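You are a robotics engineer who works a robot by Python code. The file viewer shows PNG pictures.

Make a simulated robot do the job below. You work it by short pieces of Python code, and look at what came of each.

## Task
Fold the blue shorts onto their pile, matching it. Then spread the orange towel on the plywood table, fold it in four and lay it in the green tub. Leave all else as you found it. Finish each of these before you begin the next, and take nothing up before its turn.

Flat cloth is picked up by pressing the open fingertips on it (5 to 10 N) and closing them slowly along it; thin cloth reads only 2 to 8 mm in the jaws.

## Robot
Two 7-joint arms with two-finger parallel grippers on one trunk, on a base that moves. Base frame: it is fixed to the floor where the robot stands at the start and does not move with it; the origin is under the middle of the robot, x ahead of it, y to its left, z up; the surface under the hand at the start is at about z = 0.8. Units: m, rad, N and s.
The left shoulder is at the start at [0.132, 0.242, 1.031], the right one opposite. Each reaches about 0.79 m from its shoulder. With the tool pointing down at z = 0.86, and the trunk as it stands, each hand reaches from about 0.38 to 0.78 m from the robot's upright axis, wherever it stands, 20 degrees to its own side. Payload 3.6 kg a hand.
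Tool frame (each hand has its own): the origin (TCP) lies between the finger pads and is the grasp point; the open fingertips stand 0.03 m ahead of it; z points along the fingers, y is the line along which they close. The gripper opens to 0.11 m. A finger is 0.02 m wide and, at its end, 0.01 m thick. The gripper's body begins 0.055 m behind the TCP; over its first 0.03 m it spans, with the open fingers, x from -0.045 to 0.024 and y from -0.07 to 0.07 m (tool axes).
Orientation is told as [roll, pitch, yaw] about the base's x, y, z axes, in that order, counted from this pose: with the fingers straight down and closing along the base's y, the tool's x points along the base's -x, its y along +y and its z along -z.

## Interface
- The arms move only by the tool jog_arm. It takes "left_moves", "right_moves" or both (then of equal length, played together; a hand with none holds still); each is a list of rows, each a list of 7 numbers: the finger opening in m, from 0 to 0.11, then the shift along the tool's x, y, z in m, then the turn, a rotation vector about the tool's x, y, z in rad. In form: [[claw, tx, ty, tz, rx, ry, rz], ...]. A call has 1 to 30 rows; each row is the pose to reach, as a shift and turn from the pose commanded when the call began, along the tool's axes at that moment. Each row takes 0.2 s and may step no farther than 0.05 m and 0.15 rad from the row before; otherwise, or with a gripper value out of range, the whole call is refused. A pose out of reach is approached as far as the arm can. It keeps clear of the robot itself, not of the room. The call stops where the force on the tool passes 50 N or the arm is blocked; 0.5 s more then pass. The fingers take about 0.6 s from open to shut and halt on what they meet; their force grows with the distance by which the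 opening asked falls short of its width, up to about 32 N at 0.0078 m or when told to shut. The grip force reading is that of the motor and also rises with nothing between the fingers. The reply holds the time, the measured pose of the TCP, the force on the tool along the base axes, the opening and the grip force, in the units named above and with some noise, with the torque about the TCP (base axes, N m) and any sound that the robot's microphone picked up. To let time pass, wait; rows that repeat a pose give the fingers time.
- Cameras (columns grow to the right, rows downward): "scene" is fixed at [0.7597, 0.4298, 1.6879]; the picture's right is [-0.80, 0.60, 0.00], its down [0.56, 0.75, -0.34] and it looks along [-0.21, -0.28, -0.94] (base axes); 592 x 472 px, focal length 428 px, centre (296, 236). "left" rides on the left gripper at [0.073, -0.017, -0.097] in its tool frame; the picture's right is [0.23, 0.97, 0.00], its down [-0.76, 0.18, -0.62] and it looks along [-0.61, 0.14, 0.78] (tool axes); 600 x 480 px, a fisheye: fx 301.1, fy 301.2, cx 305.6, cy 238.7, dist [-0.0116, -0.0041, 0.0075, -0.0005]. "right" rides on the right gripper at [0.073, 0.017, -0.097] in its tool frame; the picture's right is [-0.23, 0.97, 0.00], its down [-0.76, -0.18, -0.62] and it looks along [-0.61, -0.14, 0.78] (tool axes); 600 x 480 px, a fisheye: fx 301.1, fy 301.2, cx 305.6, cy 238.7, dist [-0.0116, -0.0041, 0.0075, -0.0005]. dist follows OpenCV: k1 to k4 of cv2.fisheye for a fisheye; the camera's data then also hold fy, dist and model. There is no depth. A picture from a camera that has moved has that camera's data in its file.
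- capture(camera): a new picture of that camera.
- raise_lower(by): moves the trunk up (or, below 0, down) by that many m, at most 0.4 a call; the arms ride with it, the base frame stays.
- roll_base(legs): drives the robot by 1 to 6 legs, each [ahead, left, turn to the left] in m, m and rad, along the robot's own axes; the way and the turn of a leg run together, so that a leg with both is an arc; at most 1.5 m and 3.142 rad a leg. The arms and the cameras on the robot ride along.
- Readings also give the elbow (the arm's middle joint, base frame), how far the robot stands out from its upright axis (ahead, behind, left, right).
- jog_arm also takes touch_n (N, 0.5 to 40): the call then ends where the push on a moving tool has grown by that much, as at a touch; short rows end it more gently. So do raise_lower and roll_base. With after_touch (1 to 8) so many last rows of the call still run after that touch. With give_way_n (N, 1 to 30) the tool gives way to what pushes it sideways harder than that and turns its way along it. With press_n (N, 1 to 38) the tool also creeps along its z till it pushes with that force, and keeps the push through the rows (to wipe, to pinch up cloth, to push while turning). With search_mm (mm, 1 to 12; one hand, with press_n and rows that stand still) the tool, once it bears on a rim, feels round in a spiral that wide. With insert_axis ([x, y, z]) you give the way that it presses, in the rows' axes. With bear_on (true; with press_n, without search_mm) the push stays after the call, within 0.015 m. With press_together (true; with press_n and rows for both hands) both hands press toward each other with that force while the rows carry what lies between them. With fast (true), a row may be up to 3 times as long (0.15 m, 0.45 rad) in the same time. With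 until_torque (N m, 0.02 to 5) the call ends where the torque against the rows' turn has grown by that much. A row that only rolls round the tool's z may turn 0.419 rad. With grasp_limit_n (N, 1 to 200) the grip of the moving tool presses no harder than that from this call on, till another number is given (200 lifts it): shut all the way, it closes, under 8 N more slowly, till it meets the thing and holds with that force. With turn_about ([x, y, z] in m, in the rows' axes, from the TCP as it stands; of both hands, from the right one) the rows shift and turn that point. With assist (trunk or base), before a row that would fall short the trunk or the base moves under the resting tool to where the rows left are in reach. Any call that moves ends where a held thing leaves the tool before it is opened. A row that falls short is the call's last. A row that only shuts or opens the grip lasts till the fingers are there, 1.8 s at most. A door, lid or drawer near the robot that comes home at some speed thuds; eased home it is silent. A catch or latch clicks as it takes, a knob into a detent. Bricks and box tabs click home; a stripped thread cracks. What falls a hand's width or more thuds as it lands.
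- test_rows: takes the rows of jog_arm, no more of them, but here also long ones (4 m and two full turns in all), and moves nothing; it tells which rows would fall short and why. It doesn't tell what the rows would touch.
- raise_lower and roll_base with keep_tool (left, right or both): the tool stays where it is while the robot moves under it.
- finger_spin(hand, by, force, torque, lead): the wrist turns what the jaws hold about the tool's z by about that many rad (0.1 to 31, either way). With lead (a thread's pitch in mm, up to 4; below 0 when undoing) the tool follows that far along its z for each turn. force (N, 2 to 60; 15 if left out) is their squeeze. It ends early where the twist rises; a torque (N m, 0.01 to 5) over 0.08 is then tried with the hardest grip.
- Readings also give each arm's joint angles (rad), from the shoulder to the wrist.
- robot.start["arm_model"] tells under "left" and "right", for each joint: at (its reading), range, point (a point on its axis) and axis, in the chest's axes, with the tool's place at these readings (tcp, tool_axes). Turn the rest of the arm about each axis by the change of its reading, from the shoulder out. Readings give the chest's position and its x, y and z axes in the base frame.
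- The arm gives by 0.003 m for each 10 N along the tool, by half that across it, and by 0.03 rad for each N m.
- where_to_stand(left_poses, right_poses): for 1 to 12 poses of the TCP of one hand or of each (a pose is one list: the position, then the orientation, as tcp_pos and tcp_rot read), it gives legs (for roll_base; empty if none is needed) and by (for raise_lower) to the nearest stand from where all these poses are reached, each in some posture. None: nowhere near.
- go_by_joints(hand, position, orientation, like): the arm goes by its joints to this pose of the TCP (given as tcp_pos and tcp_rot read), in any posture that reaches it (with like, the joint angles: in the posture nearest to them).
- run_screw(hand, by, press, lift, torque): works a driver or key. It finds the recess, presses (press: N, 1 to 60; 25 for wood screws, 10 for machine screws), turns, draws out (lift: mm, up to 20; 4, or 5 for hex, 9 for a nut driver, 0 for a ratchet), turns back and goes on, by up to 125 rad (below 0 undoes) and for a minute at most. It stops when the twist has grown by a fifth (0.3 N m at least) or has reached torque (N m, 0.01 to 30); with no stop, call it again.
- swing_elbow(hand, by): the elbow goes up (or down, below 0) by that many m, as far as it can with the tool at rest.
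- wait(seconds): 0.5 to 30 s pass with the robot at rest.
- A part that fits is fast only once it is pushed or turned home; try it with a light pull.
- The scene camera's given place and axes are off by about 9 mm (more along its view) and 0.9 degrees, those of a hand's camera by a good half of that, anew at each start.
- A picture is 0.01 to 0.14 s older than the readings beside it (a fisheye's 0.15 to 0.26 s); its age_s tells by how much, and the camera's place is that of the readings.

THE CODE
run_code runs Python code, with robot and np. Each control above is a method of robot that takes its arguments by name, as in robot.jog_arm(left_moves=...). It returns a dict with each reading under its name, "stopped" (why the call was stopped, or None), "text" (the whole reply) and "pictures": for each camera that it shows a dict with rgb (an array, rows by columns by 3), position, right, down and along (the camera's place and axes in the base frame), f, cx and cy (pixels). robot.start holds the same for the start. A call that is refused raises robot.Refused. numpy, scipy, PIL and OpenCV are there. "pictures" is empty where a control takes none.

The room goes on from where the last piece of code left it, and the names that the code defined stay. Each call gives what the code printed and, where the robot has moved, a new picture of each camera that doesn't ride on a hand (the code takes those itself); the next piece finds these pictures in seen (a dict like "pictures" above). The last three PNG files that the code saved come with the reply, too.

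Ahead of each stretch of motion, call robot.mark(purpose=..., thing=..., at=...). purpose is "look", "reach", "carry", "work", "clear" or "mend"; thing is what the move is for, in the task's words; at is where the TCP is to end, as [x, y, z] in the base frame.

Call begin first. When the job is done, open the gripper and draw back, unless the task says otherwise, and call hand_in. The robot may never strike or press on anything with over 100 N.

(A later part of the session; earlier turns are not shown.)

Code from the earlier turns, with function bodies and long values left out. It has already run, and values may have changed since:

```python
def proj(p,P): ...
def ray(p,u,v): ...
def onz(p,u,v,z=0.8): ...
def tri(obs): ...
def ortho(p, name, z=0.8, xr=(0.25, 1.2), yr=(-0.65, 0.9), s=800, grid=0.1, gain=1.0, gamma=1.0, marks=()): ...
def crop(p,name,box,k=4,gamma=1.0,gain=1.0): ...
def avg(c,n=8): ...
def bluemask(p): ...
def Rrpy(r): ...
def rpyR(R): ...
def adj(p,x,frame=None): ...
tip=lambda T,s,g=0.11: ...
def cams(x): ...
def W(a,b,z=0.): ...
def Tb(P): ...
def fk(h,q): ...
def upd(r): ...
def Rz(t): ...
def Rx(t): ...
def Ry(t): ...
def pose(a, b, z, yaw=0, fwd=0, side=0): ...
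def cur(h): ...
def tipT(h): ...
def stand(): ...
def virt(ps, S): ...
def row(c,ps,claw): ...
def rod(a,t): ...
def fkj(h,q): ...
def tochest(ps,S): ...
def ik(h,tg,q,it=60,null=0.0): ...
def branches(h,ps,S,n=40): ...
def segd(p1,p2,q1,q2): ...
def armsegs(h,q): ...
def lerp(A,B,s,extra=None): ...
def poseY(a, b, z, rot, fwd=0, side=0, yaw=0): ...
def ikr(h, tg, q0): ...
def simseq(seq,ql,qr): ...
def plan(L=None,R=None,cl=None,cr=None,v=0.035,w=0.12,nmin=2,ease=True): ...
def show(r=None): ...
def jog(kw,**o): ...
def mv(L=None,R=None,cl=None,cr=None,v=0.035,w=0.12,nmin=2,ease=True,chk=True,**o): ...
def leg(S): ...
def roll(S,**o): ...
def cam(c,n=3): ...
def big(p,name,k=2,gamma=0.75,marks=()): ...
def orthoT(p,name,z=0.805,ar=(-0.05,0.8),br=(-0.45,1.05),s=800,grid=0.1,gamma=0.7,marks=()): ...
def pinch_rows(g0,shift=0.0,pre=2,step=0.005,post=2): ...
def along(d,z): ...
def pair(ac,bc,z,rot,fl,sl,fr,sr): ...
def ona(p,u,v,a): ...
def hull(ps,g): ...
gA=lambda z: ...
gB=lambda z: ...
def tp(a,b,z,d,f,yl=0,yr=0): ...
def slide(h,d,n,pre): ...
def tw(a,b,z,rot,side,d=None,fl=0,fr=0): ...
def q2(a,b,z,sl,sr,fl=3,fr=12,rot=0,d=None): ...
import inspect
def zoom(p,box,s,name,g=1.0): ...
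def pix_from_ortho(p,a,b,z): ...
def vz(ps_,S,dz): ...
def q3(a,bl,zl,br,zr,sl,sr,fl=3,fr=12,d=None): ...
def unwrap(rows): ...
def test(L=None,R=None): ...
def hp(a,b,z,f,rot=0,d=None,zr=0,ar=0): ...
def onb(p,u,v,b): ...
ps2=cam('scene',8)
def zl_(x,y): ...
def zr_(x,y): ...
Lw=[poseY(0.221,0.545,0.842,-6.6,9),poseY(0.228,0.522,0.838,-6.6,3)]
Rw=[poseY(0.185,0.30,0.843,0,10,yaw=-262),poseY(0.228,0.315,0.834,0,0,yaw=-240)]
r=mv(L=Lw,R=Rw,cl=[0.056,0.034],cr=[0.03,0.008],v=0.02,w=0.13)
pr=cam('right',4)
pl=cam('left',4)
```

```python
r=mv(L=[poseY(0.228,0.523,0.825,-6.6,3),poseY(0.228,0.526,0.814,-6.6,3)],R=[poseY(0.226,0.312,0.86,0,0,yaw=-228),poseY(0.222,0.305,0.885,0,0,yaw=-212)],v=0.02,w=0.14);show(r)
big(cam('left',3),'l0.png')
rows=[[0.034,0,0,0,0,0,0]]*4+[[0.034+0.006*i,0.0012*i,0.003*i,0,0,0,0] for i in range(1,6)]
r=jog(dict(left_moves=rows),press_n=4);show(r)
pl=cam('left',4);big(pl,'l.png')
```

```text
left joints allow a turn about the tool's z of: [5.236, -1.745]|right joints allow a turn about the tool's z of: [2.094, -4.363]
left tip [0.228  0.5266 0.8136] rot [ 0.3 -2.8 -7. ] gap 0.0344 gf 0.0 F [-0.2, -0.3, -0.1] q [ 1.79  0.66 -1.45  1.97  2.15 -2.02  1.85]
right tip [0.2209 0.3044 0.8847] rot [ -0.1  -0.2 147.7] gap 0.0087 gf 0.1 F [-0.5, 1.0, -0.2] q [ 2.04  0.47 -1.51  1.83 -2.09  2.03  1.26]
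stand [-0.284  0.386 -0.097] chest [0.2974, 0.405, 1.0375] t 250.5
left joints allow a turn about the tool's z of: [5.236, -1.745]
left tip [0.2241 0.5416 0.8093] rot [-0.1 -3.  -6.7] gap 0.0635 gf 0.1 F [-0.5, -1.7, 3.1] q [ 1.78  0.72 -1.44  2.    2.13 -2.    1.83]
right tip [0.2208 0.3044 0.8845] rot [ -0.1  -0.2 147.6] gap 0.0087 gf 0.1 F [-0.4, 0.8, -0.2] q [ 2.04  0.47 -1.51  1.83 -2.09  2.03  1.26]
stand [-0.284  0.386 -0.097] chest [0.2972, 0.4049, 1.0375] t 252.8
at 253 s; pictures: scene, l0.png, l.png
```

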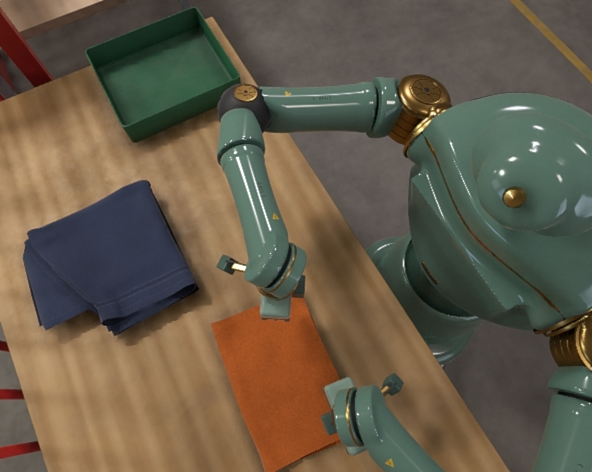

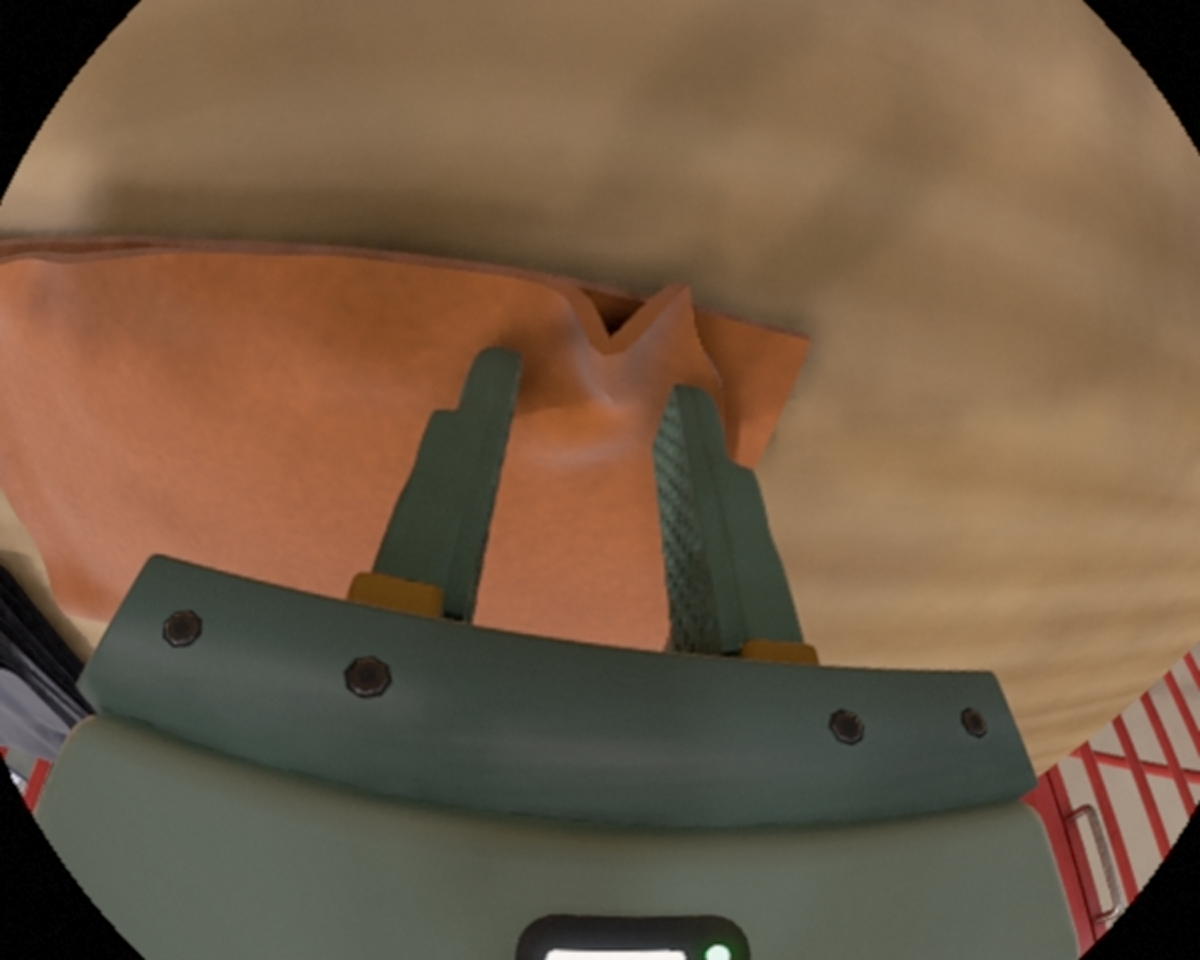

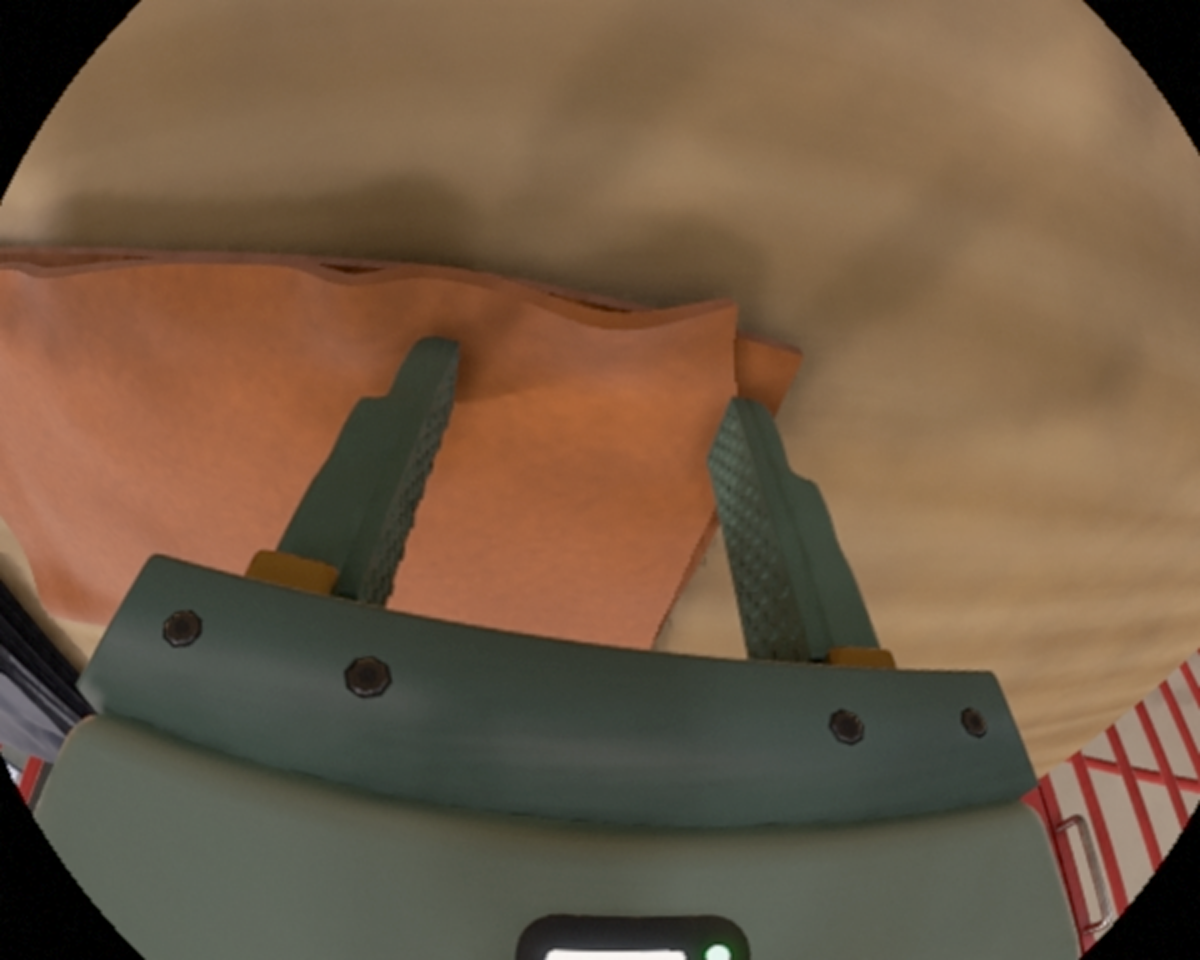

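```python
src=inspect.getsource(plan).replace('def plan(','def planf(').replace('>0.147','>0.30');exec(src)
def mvf(L,R,cl=None,cr=None,v=0.035,w=0.24):
    kw=planf(L,R,cl,cr,v,w)
    tx=test(L,R)
    if 'every row is in reach' not in tx: raise RuntimeError(tx)
    return jog(kw,fast=True)
robot.mark(purpose='reach',thing='orange towel',at=[float(x) for x in poseY(0.36,0.41,0.81,-186.6,3)[0]])
Lw=[poseY(0.226,0.543,0.845,-10,2),poseY(0.28,0.555,0.895,-60),poseY(0.345,0.56,0.905,-120)]
Rw=[poseY(0.24,0.295,0.895,-185),poseY(0.29,0.27,0.905,-125),poseY(0.33,0.25,0.905,-60)]
r=mvf(Lw,Rw,cl=[0.064,0.07,0.074],cr=[0.02,0.05,0.074]);show(r)
ps2=cam('scene',8);pl=cam('left',4);pr=cam('right',4)
kwo=dict(z=0.807,ar=(0.12,0.44),br=(0.22,0.64),s=2400,grid=0.02,gamma=0.8)
orthoT(ps2,'o1.png',**kwo);orthoT(pl,'o2.png',**kwo);orthoT(pr,'o3.png',**kwo)
```

```text
left joints allow a turn about the tool's z of: [2.967, -4.014]|right joints allow a turn about the tool's z of: [5.236, -1.222]
left tip [0.3456 0.5609 0.9026] rot [  -0.5    0.1 -120.2] gap 0.0738 gf 0.0 F [-0.3, -1.7, -2.3] q [ 1.85  0.46 -1.19  1.32  2.41 -2.48 -0.3 ]
right tip [0.3309 0.2511 0.9058] rot [  0.   -0.1 -59.6] gap 0.0744 gf 0.2 F [-0.1, 0.0, -0.2] q [ 2.25  0.41 -1.84  1.36 -1.81  1.85 -1.79]
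stand [-0.284  0.386 -0.097] chest [0.2979, 0.4049, 1.037] t 255.9
at 256 s; pictures: scene, o1.png, o2.png, o3.png
```

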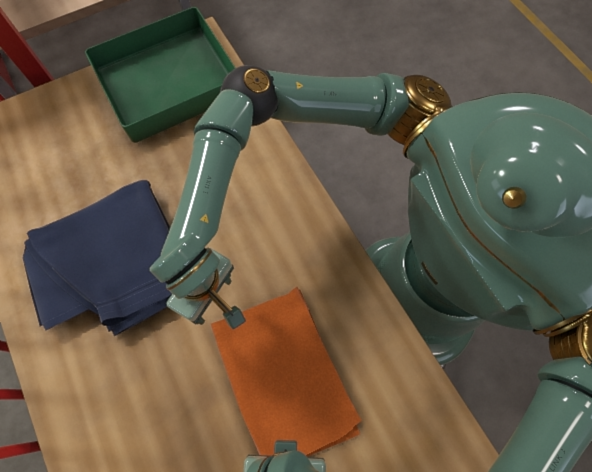

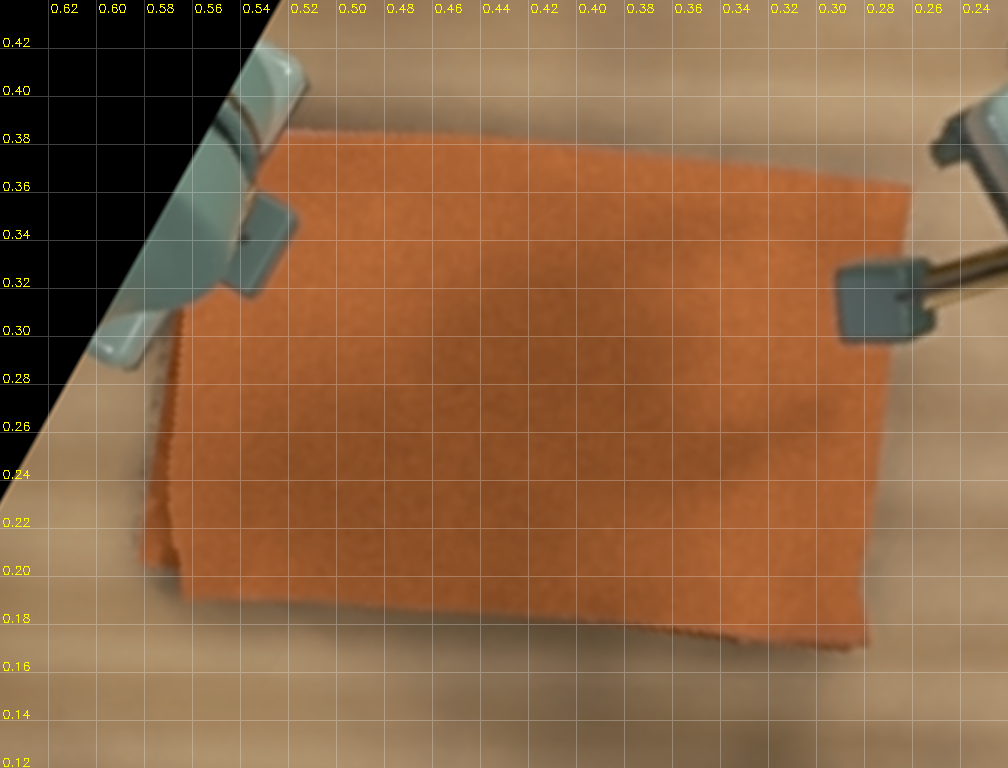

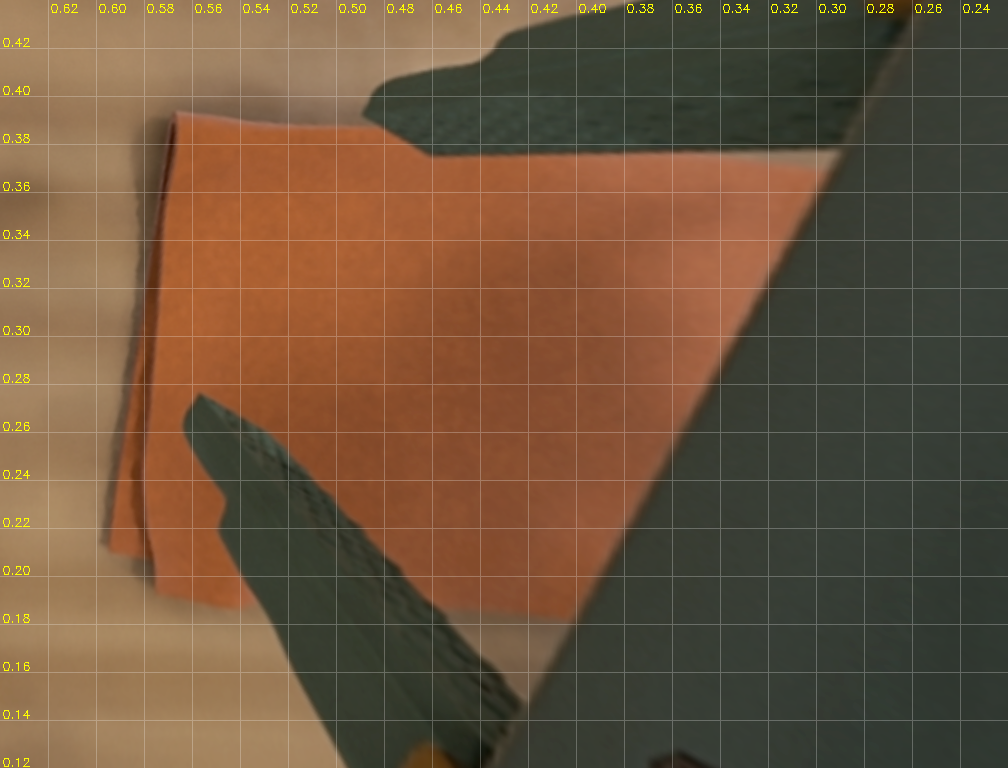

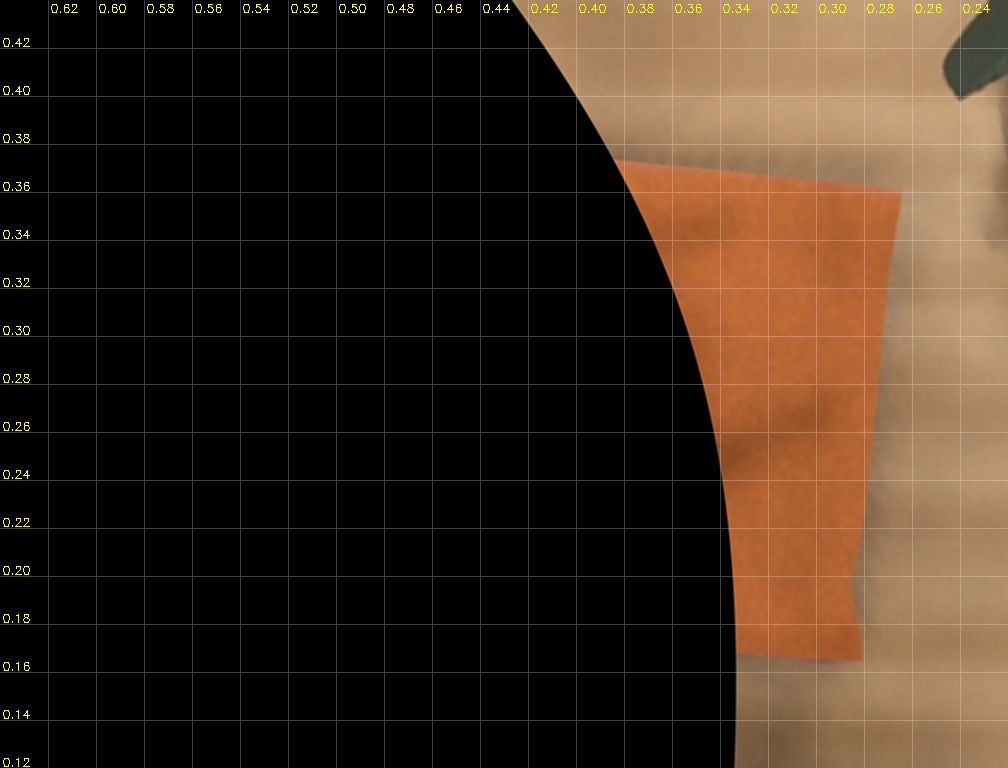

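```python
S2=(-0.26,0.69,-30)
def g2(z,bl=0.4325,br=0.4385): return poseY(0.362,bl,z,-4.5,3,0,yaw=-180),poseY(0.216,br,z,-4.5,10,0)
print(test([virt(g2(z)[0],S2) for z in (0.86,0.807)],[virt(g2(z)[1],S2) for z in (0.86,0.807)]))
robot.mark(purpose='reach',thing='orange towel',at=[float(x) for x in g2(0.807)[0][0]])
r=roll(S2)
HL,HR=g2(0.85)
ML,MR=lerp(cur('left'),HL,0.6),lerp(cur('right'),HR,0.6)
ML=(ML[0]+np.array([0,0,0.012]),ML[1]);MR=(MR[0]+np.array([0,0,0.012]),MR[1])
r=mv(L=[ML,HL],R=[MR,HR],v=0.028,w=0.14);show(r)
pl=cam('left',4);pr=cam('right',4)
kwo=dict(z=0.807,ar=(0.12,0.44),br=(0.22,0.64),s=2400,grid=0.02,gamma=0.8)
orthoT(pl,'o2.png',**kwo);orthoT(pr,'o3.png',**kwo)
```

```text
every row is in reach
left joints allow a turn about the tool's z of: [2.094, -4.538]|right joints allow a turn about the tool's z of: [6.109, -0.349]
left tip [0.3623 0.432  0.8494] rot [  0.1   3.  175.6] gap 0.0738 gf 0.0 F [-1.5, -1.4, -2.6] q [ 1.7   0.13 -1.03  1.03  1.99 -2.4  -1.02]
right tip [0.2164 0.4387 0.8501] rot [  0.  -10.   -4.4] gap 0.0744 gf 0.1 F [-0.9, -1.5, 0.3] q [ 2.19  0.2  -1.81  1.67 -1.88  1.52 -2.58]
stand [ -0.257   0.694 -29.719] chest [0.3386, 0.6503, 1.0369] t 261.4
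at 261 s; pictures: scene, o2.png, o3.png
```

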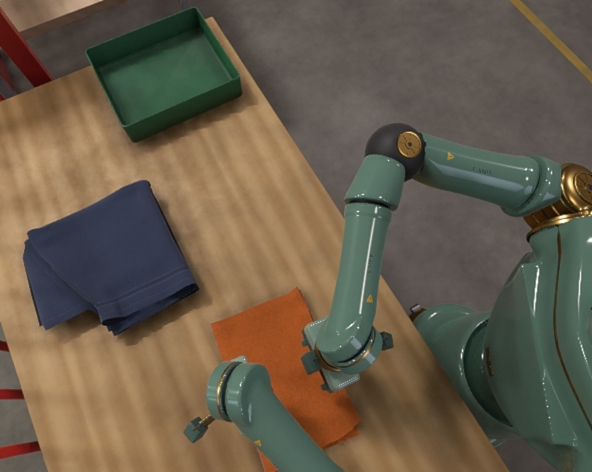

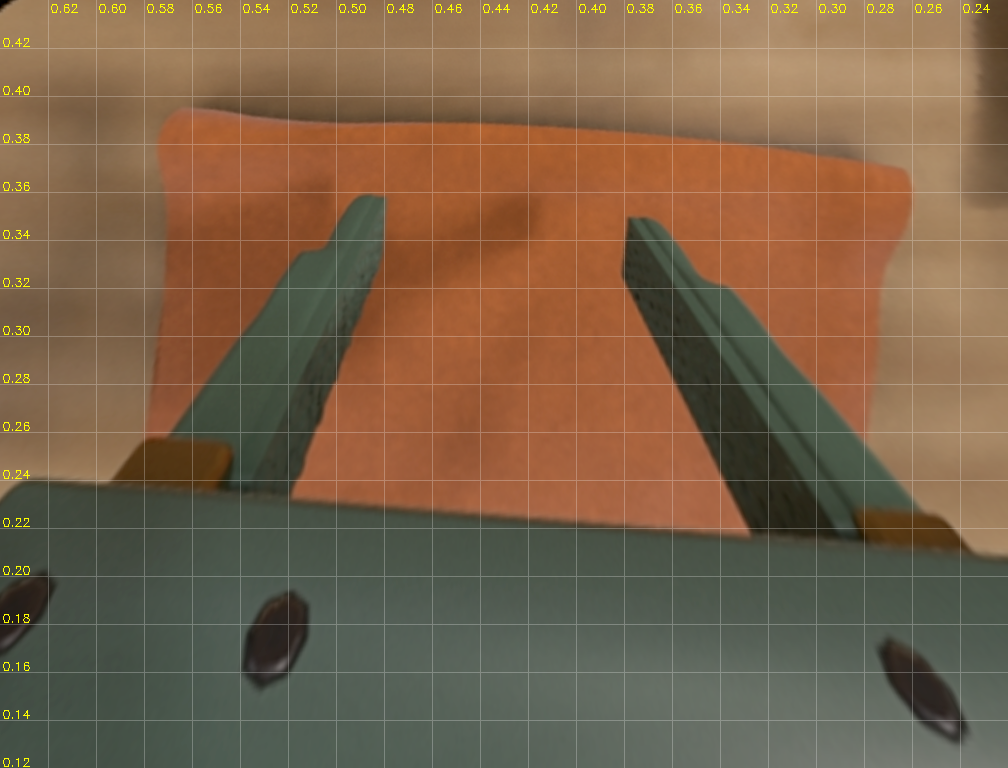

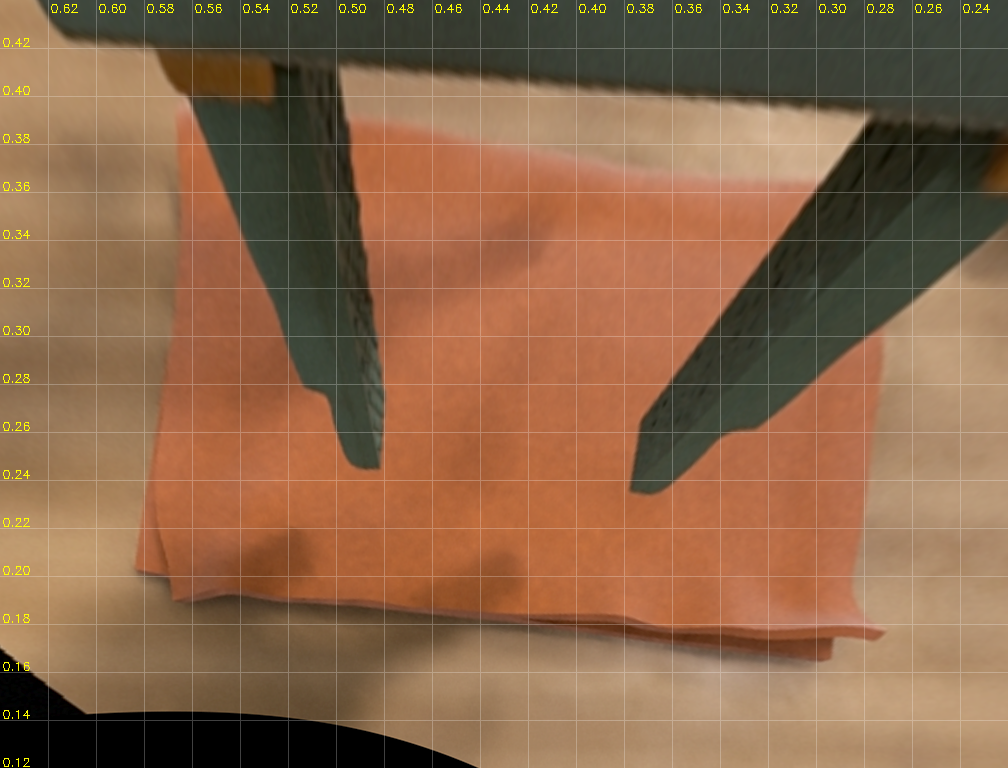

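```python
GL,GR=poseY(0.364,0.431,0.817,-4.5,3,0,yaw=-180),poseY(0.216,0.439,0.815,-4.5,10,0)
r=mv(L=[GL],R=[GR],v=0.025)
robot.mark(purpose='work',thing='orange towel',at=[float(x) for x in g2(0.806)[0][0]])
st=[[0.074,0,0,0,0,0,0]]*7
r=jog(dict(left_moves=st,right_moves=st),press_n=8,bear_on=True);show(r)
cl=[[g,0,0,0,0,0,0] for g in (0.067,0.059,0.051,0.043,0.035,0.027,0.020,0.013,0.0)]
r=jog(dict(left_moves=cl,right_moves=cl),press_n=8);show(r)
pl=cam('left',3);pr=cam('right',3);big(pl,'l.png');big(pr,'r.png')
ps2=cam('scene',6);orthoT(ps2,'o1.png',**kwo)
```

```text
left joints allow a turn about the tool's z of: [1.92, -4.712]|right joints allow a turn about the tool's z of: [5.934, -0.524]
left joints allow a turn about the tool's z of: [1.92, -4.363]|right joints allow a turn about the tool's z of: [5.934, -0.524]
left tip [0.3646 0.4317 0.8062] rot [  0.1   3.2 175.6] gap 0.0738 gf 0.1 F [-0.7, -0.4, 8.7] q [ 1.62  0.12 -1.02  1.02  1.84 -2.29 -1.12]
right tip [0.217  0.4394 0.8052] rot [  0.  -10.2  -4.3] gap 0.0744 gf 0.1 F [-2.0, -2.1, 7.7] q [ 2.1   0.18 -1.86  1.67 -1.95  1.44 -2.52]
stand [ -0.257   0.694 -29.719] chest [0.3372, 0.6513, 1.0375] t 264.1
left joints allow a turn about the tool's z of: [1.92, -4.363]|right joints allow a turn about the tool's z of: [5.934, -0.524]
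left tip [0.3641 0.4319 0.8066] rot [  0.2   3.  175.3] gap 0.0105 gf 30.7 F [-1.0, 0.0, 8.3] q [ 1.62  0.12 -1.02  1.02  1.84 -2.3  -1.13]
right tip [0.2186 0.4398 0.8053] rot [  0.3 -10.5  -4.5] gap 0.009 gf 30.0 F [0.6, -0.4, 8.7] q [ 2.1   0.18 -1.86  1.67 -1.95  1.43 -2.52]
stand [ -0.257   0.694 -29.719] chest [0.3374, 0.6515, 1.0374] t 266.8
at 267 s; pictures: scene, l.png, r.png, o1.png
```

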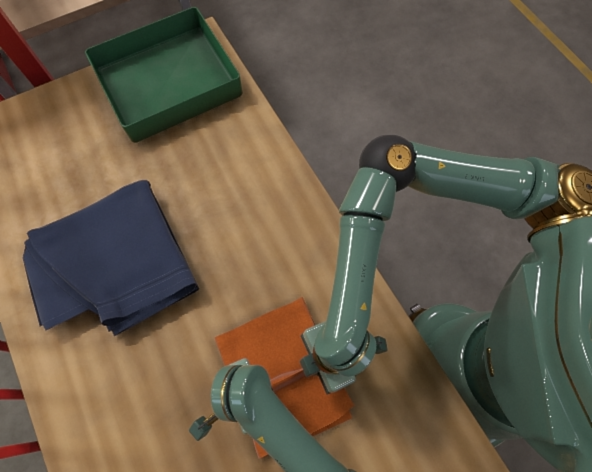

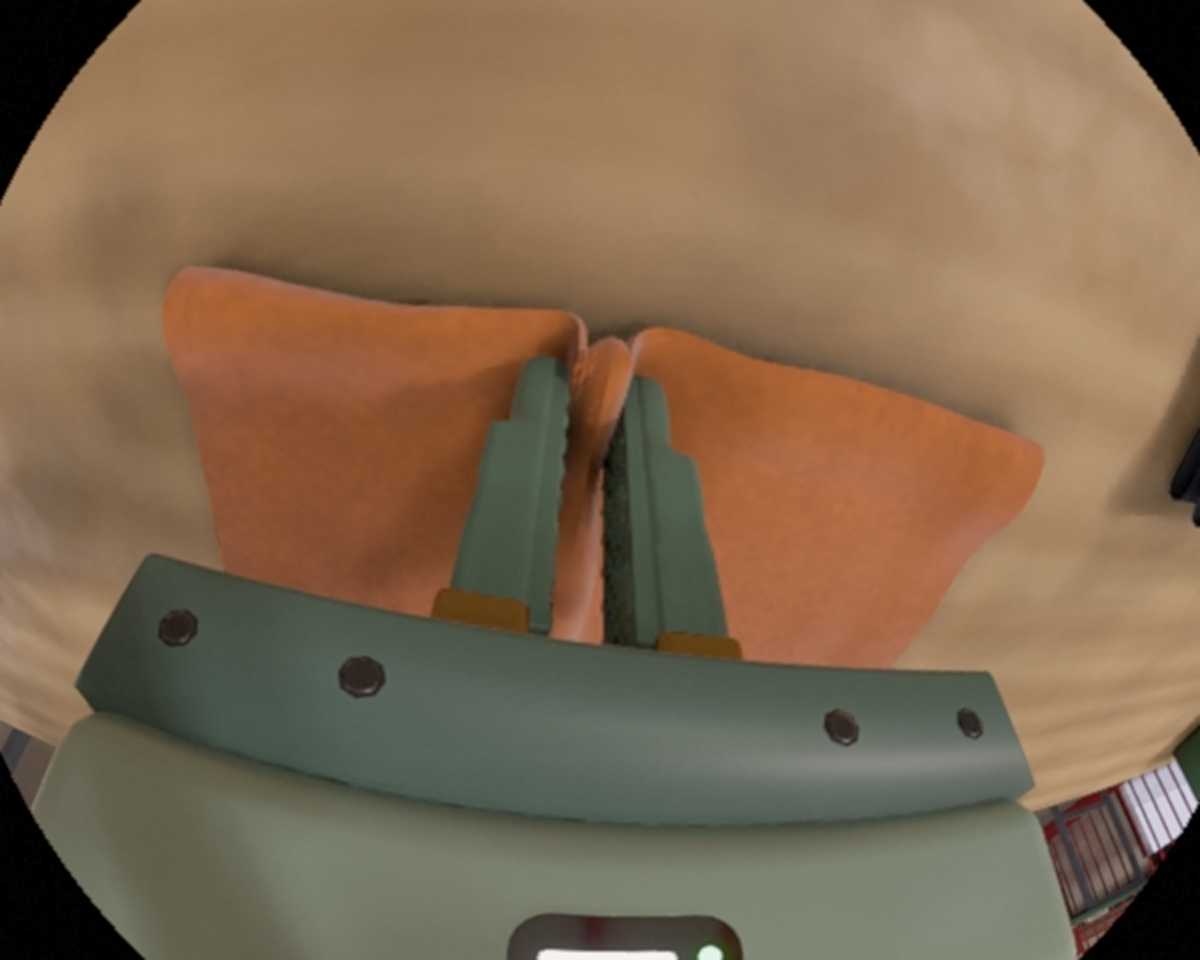

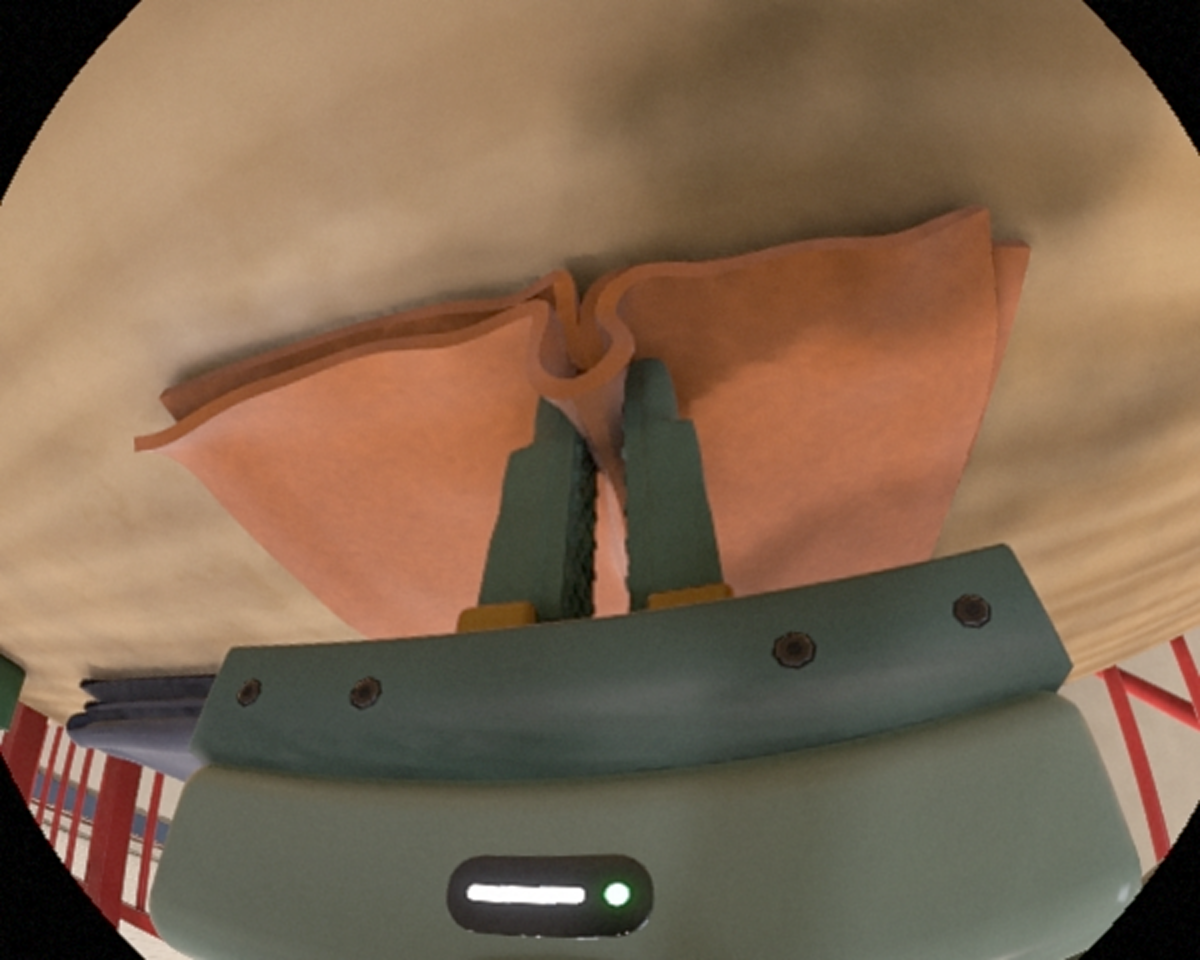

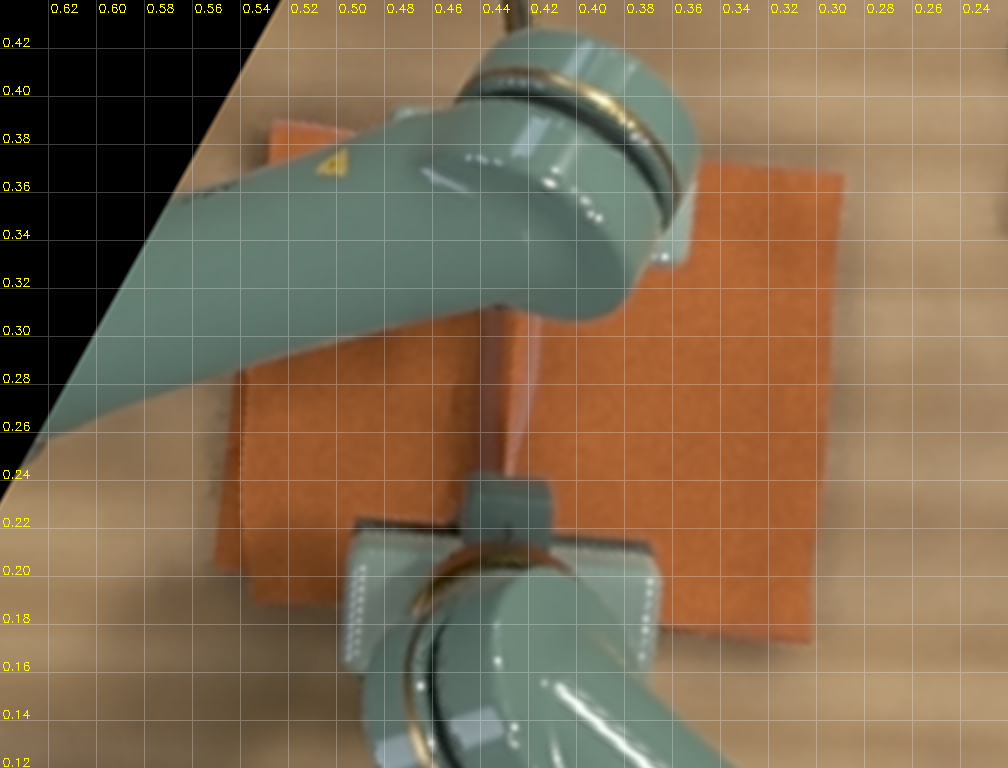

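```python
DQ=0.142
S=(-0.31,-0.215,-28)
def q4(a,b,z,sl,sr,fl=3,fr=10,rot=0): return q2(a,b,z,sl,sr,fl=fl,fr=fr,rot=rot)
C=q4(0.2,-0.295,1.035,0,0);C=(virt(C[0],S),virt(C[1],S))
P=[q4(0.291,0.436,0.84,0,0,rot=-3.8),q4(0.288,0.445,0.92,0,0,rot=-3.3),q4(0.272,0.51,1.0,0,0,rot=-2.5),C]
robot.mark(purpose='work',thing='orange towel',at=[float(x) for x in C[0][0]])
r=mv(L=[p[0] for p in P],R=[p[1] for p in P],v=0.022,w=0.08);show(r)
pl=cam('left',2);pr=cam('right',2);big(pl,'l.png');big(pr,'r.png')
```

```text
left joints allow a turn about the tool's z of: [2.269, -4.363]|right joints allow a turn about the tool's z of: [5.76, -0.349]
left tip [0.3213 0.5947 1.0297] rot [ -0.3   3.1 178. ] gap 0.0105 gf 29.7 F [-1.4, -1.7, -2.8] q [ 2.38  0.66 -1.57  1.57  2.81 -2.38 -0.8 ]
right tip [0.1811 0.601  1.0303] rot [-0.4 -9.6 -1.9] gap 0.0081 gf 27.7 F [-0.8, -1.7, 0.2] q [ 2.57 -0.17 -1.56  1.38 -1.62  1.84 -2.65]
stand [ -0.257   0.694 -29.719] chest [0.3389, 0.6503, 1.0368] t 270.7
at 272 s; pictures: scene, l.png, r.png
```

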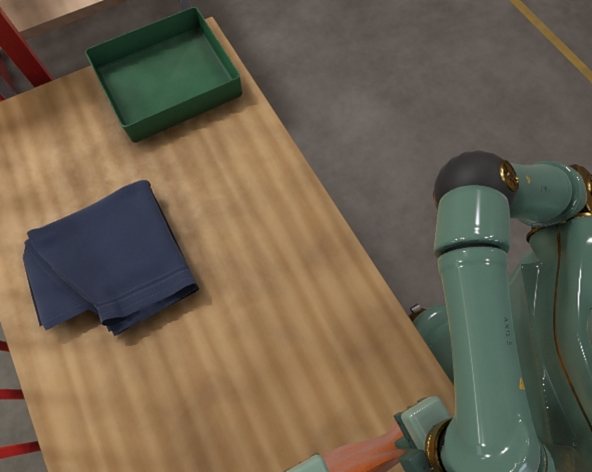

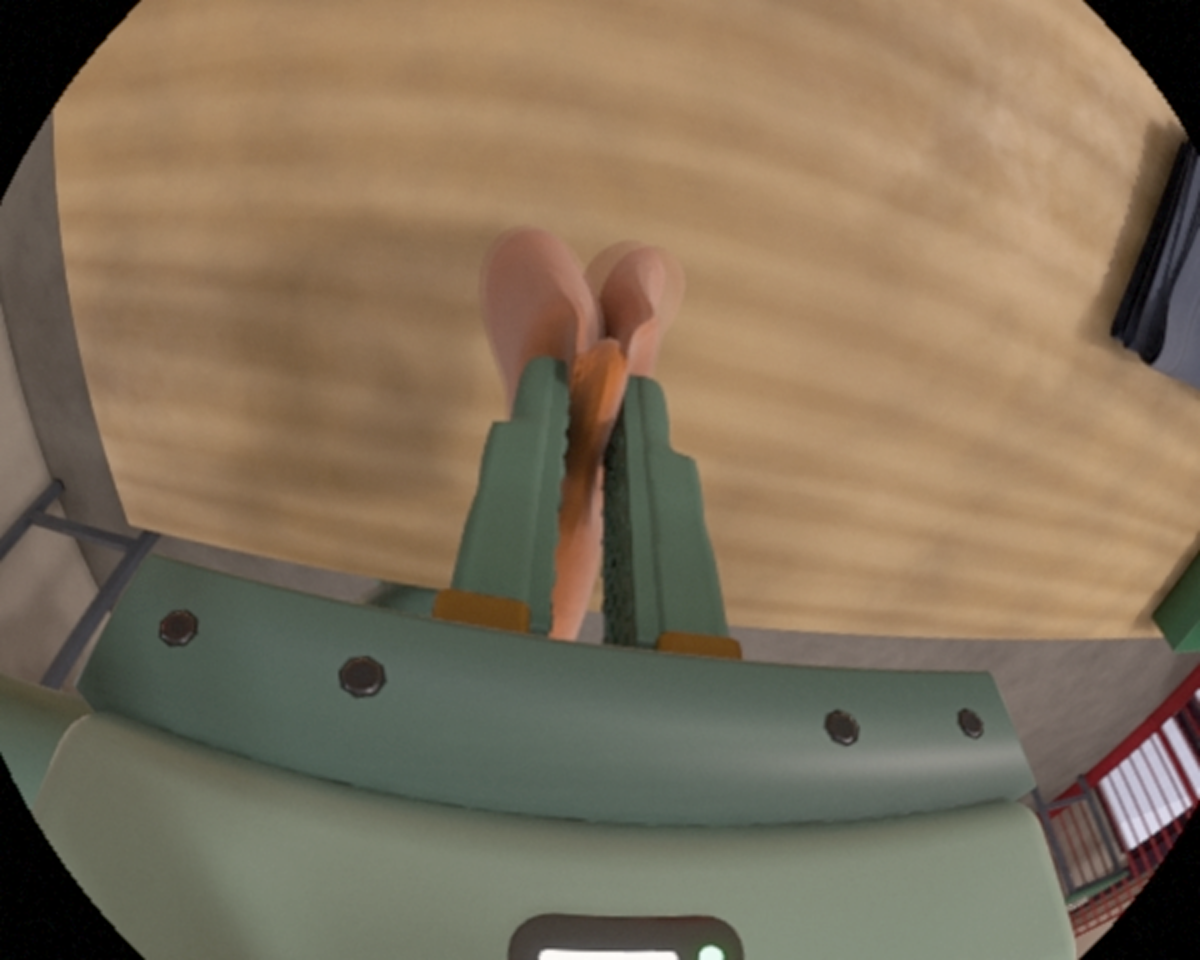

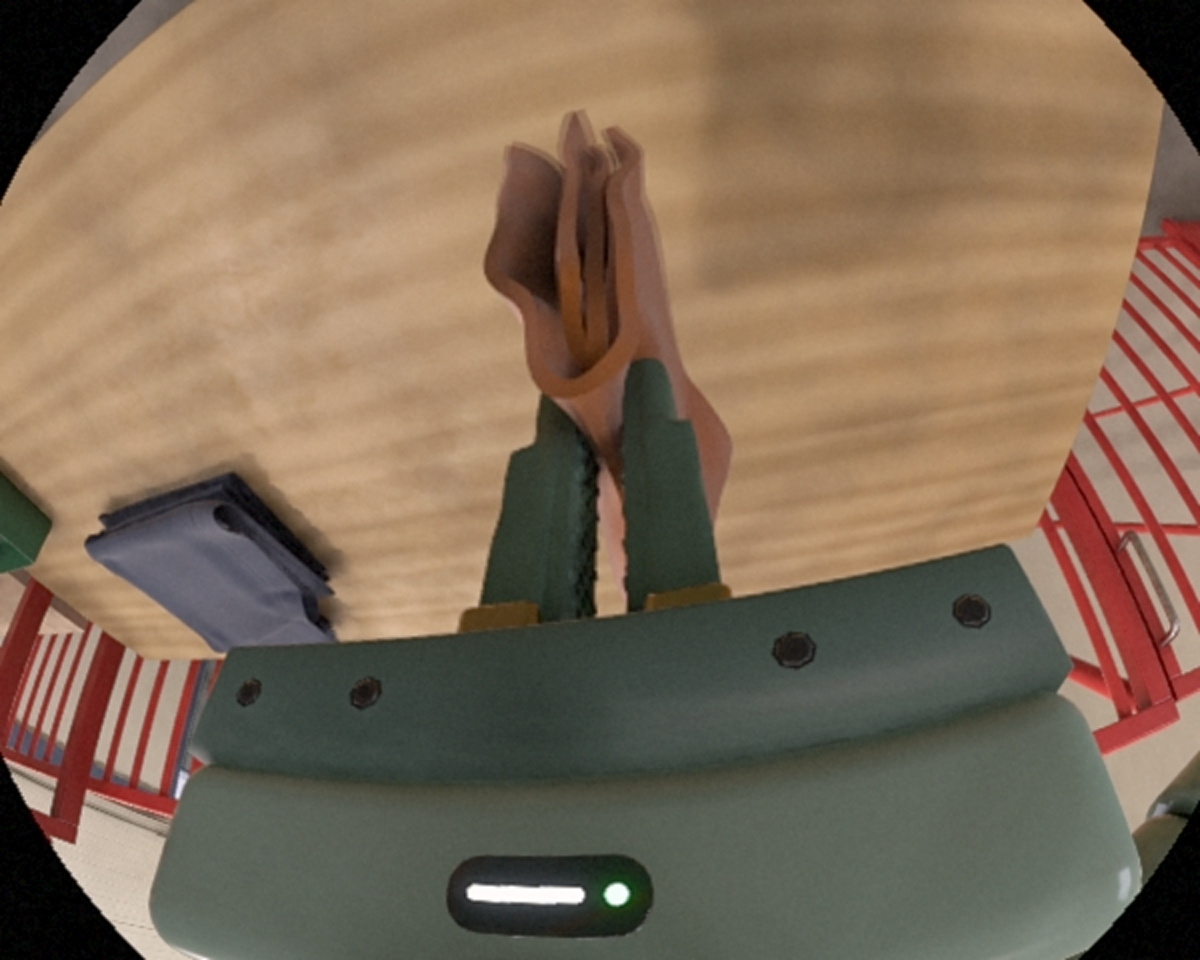

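```python
robot.mark(purpose='carry',thing='orange towel',at=[float(x) for x in q4(0.2,-0.41,0.83,20,20)[0][0]])
r=roll(S);show(r)
pl=cam('left',3);pr=cam('right',3);ps2=cam('scene',3)
big(pl,'l.png');big(pr,'r.png')
orthoT(pl,'o1.png',z=0.865,ar=(0.0,0.4),br=(-0.54,-0.16),s=1600,grid=0.05,gamma=0.6)
```

```text
left tip [ 0.2731 -0.2945  1.0298] rot [  -0.3    3.  -179.8] gap 0.0105 gf 30.3 F [-1.3, -1.7, -2.8] q [ 2.38  0.66 -1.57  1.57  2.81 -2.38 -0.8 ]
right tip [ 0.1329 -0.2933  1.0304] rot [-0.4 -9.6 -0. ] gap 0.0081 gf 28.0 F [-0.8, -1.8, 0.0] q [ 2.57 -0.17 -1.56  1.38 -1.62  1.84 -2.65]
stand [ -0.311  -0.216 -28.057] chest [0.1696, -0.241, 1.0366] t 278.3
at 280 s; pictures: scene, l.png, r.png, o1.png
```

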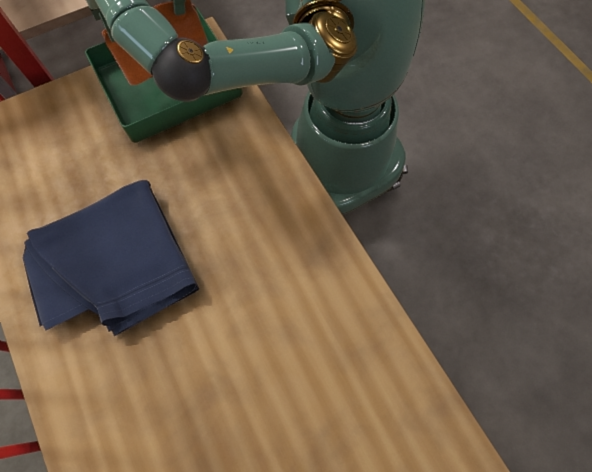

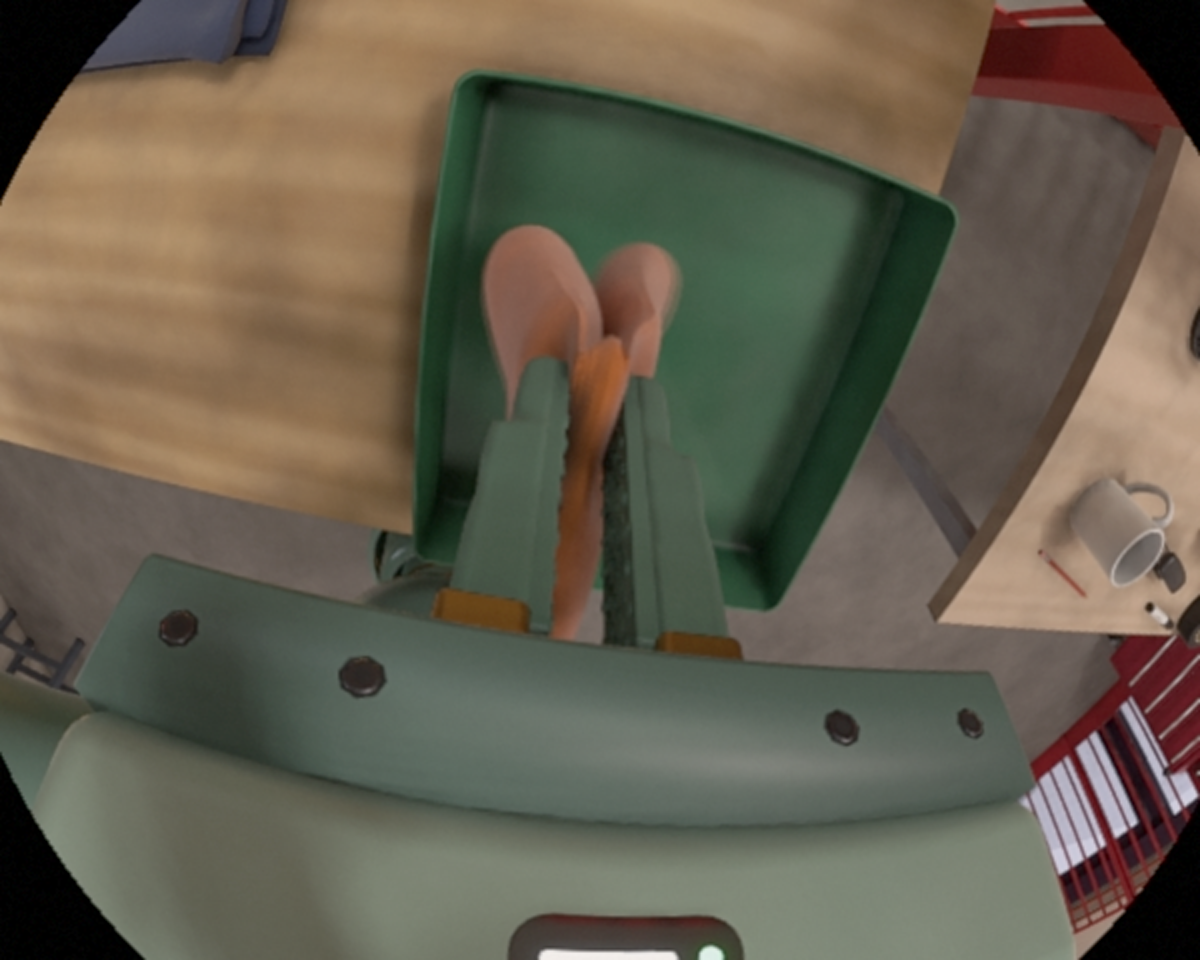

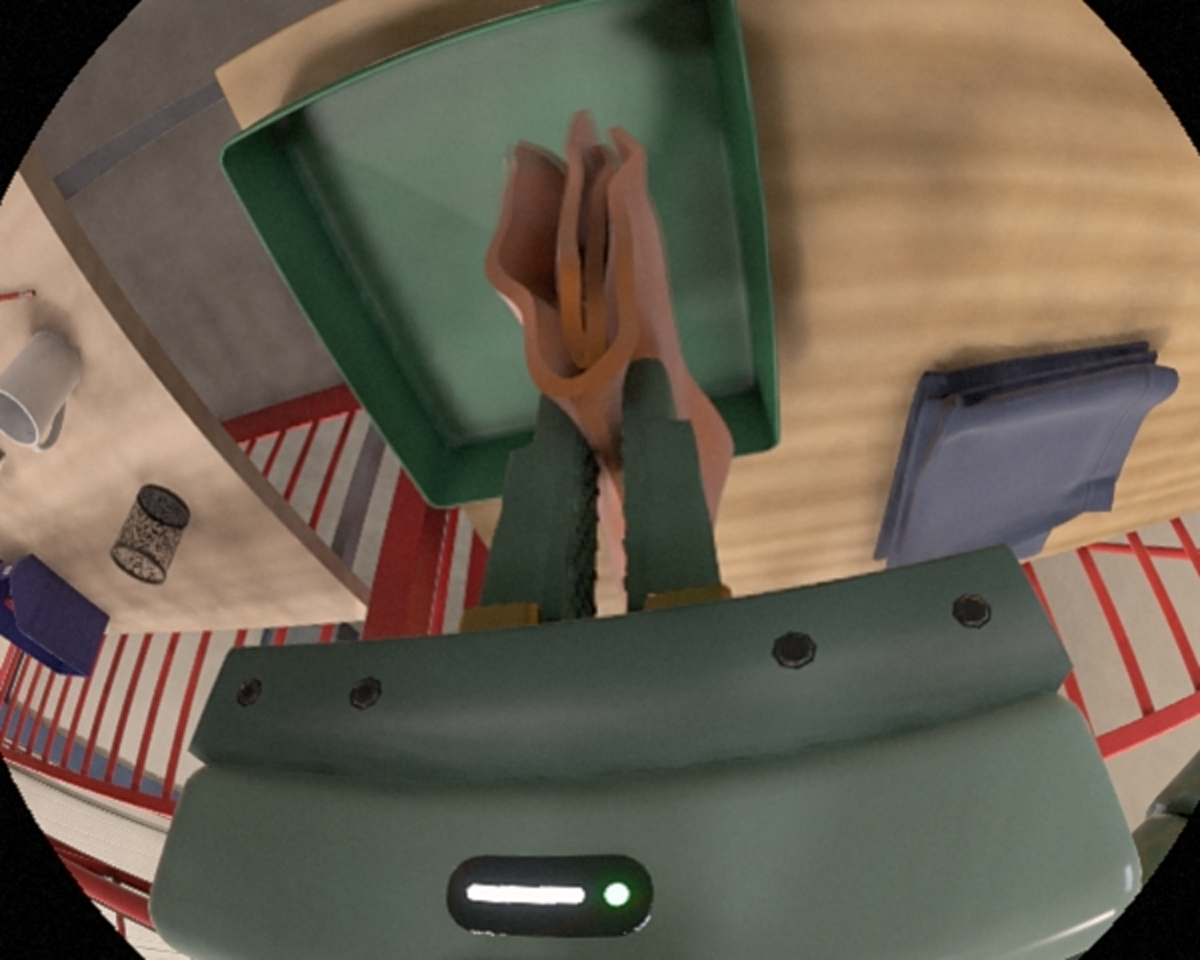

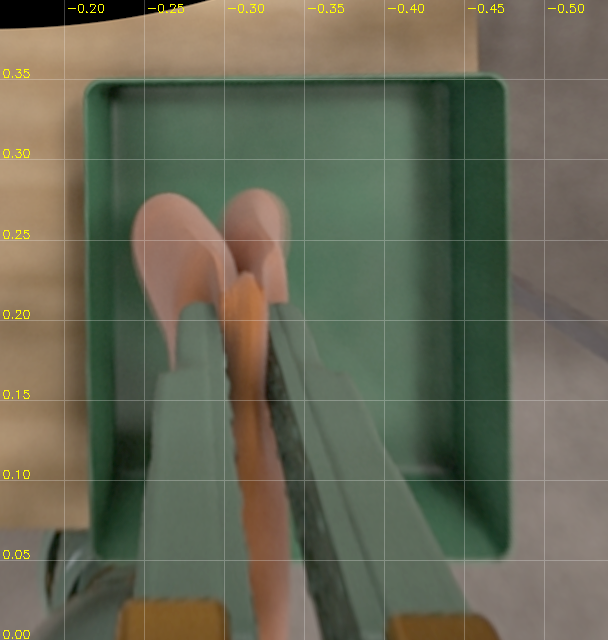

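```python
seq=[(0.202,-0.285,0.98,10,8),(0.202,-0.26,0.953,24,20),(0.202,-0.292,0.937,27,25),(0.202,-0.345,0.905,27,26),(0.201,-0.396,0.862,23,23),(0.2,-0.424,0.83,18,18)]
fls=[4,6,6,5,4,3]
P=[q4(*s,fl=f) for s,f in zip(seq,fls)]
print(test([p[0] for p in P],[p[1] for p in P]))
r=mv(L=[p[0] for p in P[:2]],R=[p[1] for p in P[:2]],v=0.015,w=0.07);show(r)
pl=cam('left',3);pr=cam('right',3);ps2=cam('scene',3)
big(pl,'l.png');big(pr,'r.png');zoom(ps2,(80,20,250,150),6,'z2.png',0.7)
```

```text
every row is in reach
left joints allow a turn about the tool's z of: [2.269, -4.363]|right joints allow a turn about the tool's z of: [5.76, -0.698]
left tip [ 0.2726 -0.2599  0.9529] rot [-23.9   5.5 177.6] gap 0.0099 gf 28.6 F [-1.5, -1.4, -2.5] q [ 2.44  0.53 -1.94  1.65  2.8  -2.4  -0.78]
right tip [ 0.1307 -0.2595  0.9533] rot [20.2 -9.2 -3.2] gap 0.0081 gf 27.2 F [-0.8, -1.0, -0.2] q [ 2.23 -0.04 -1.49  1.66 -1.7   1.45 -2.3 ]
stand [ -0.311  -0.215 -28.057] chest [0.1696, -0.2398, 1.0367] t 282.2
at 283 s; pictures: scene, l.png, r.png, z2.png
```

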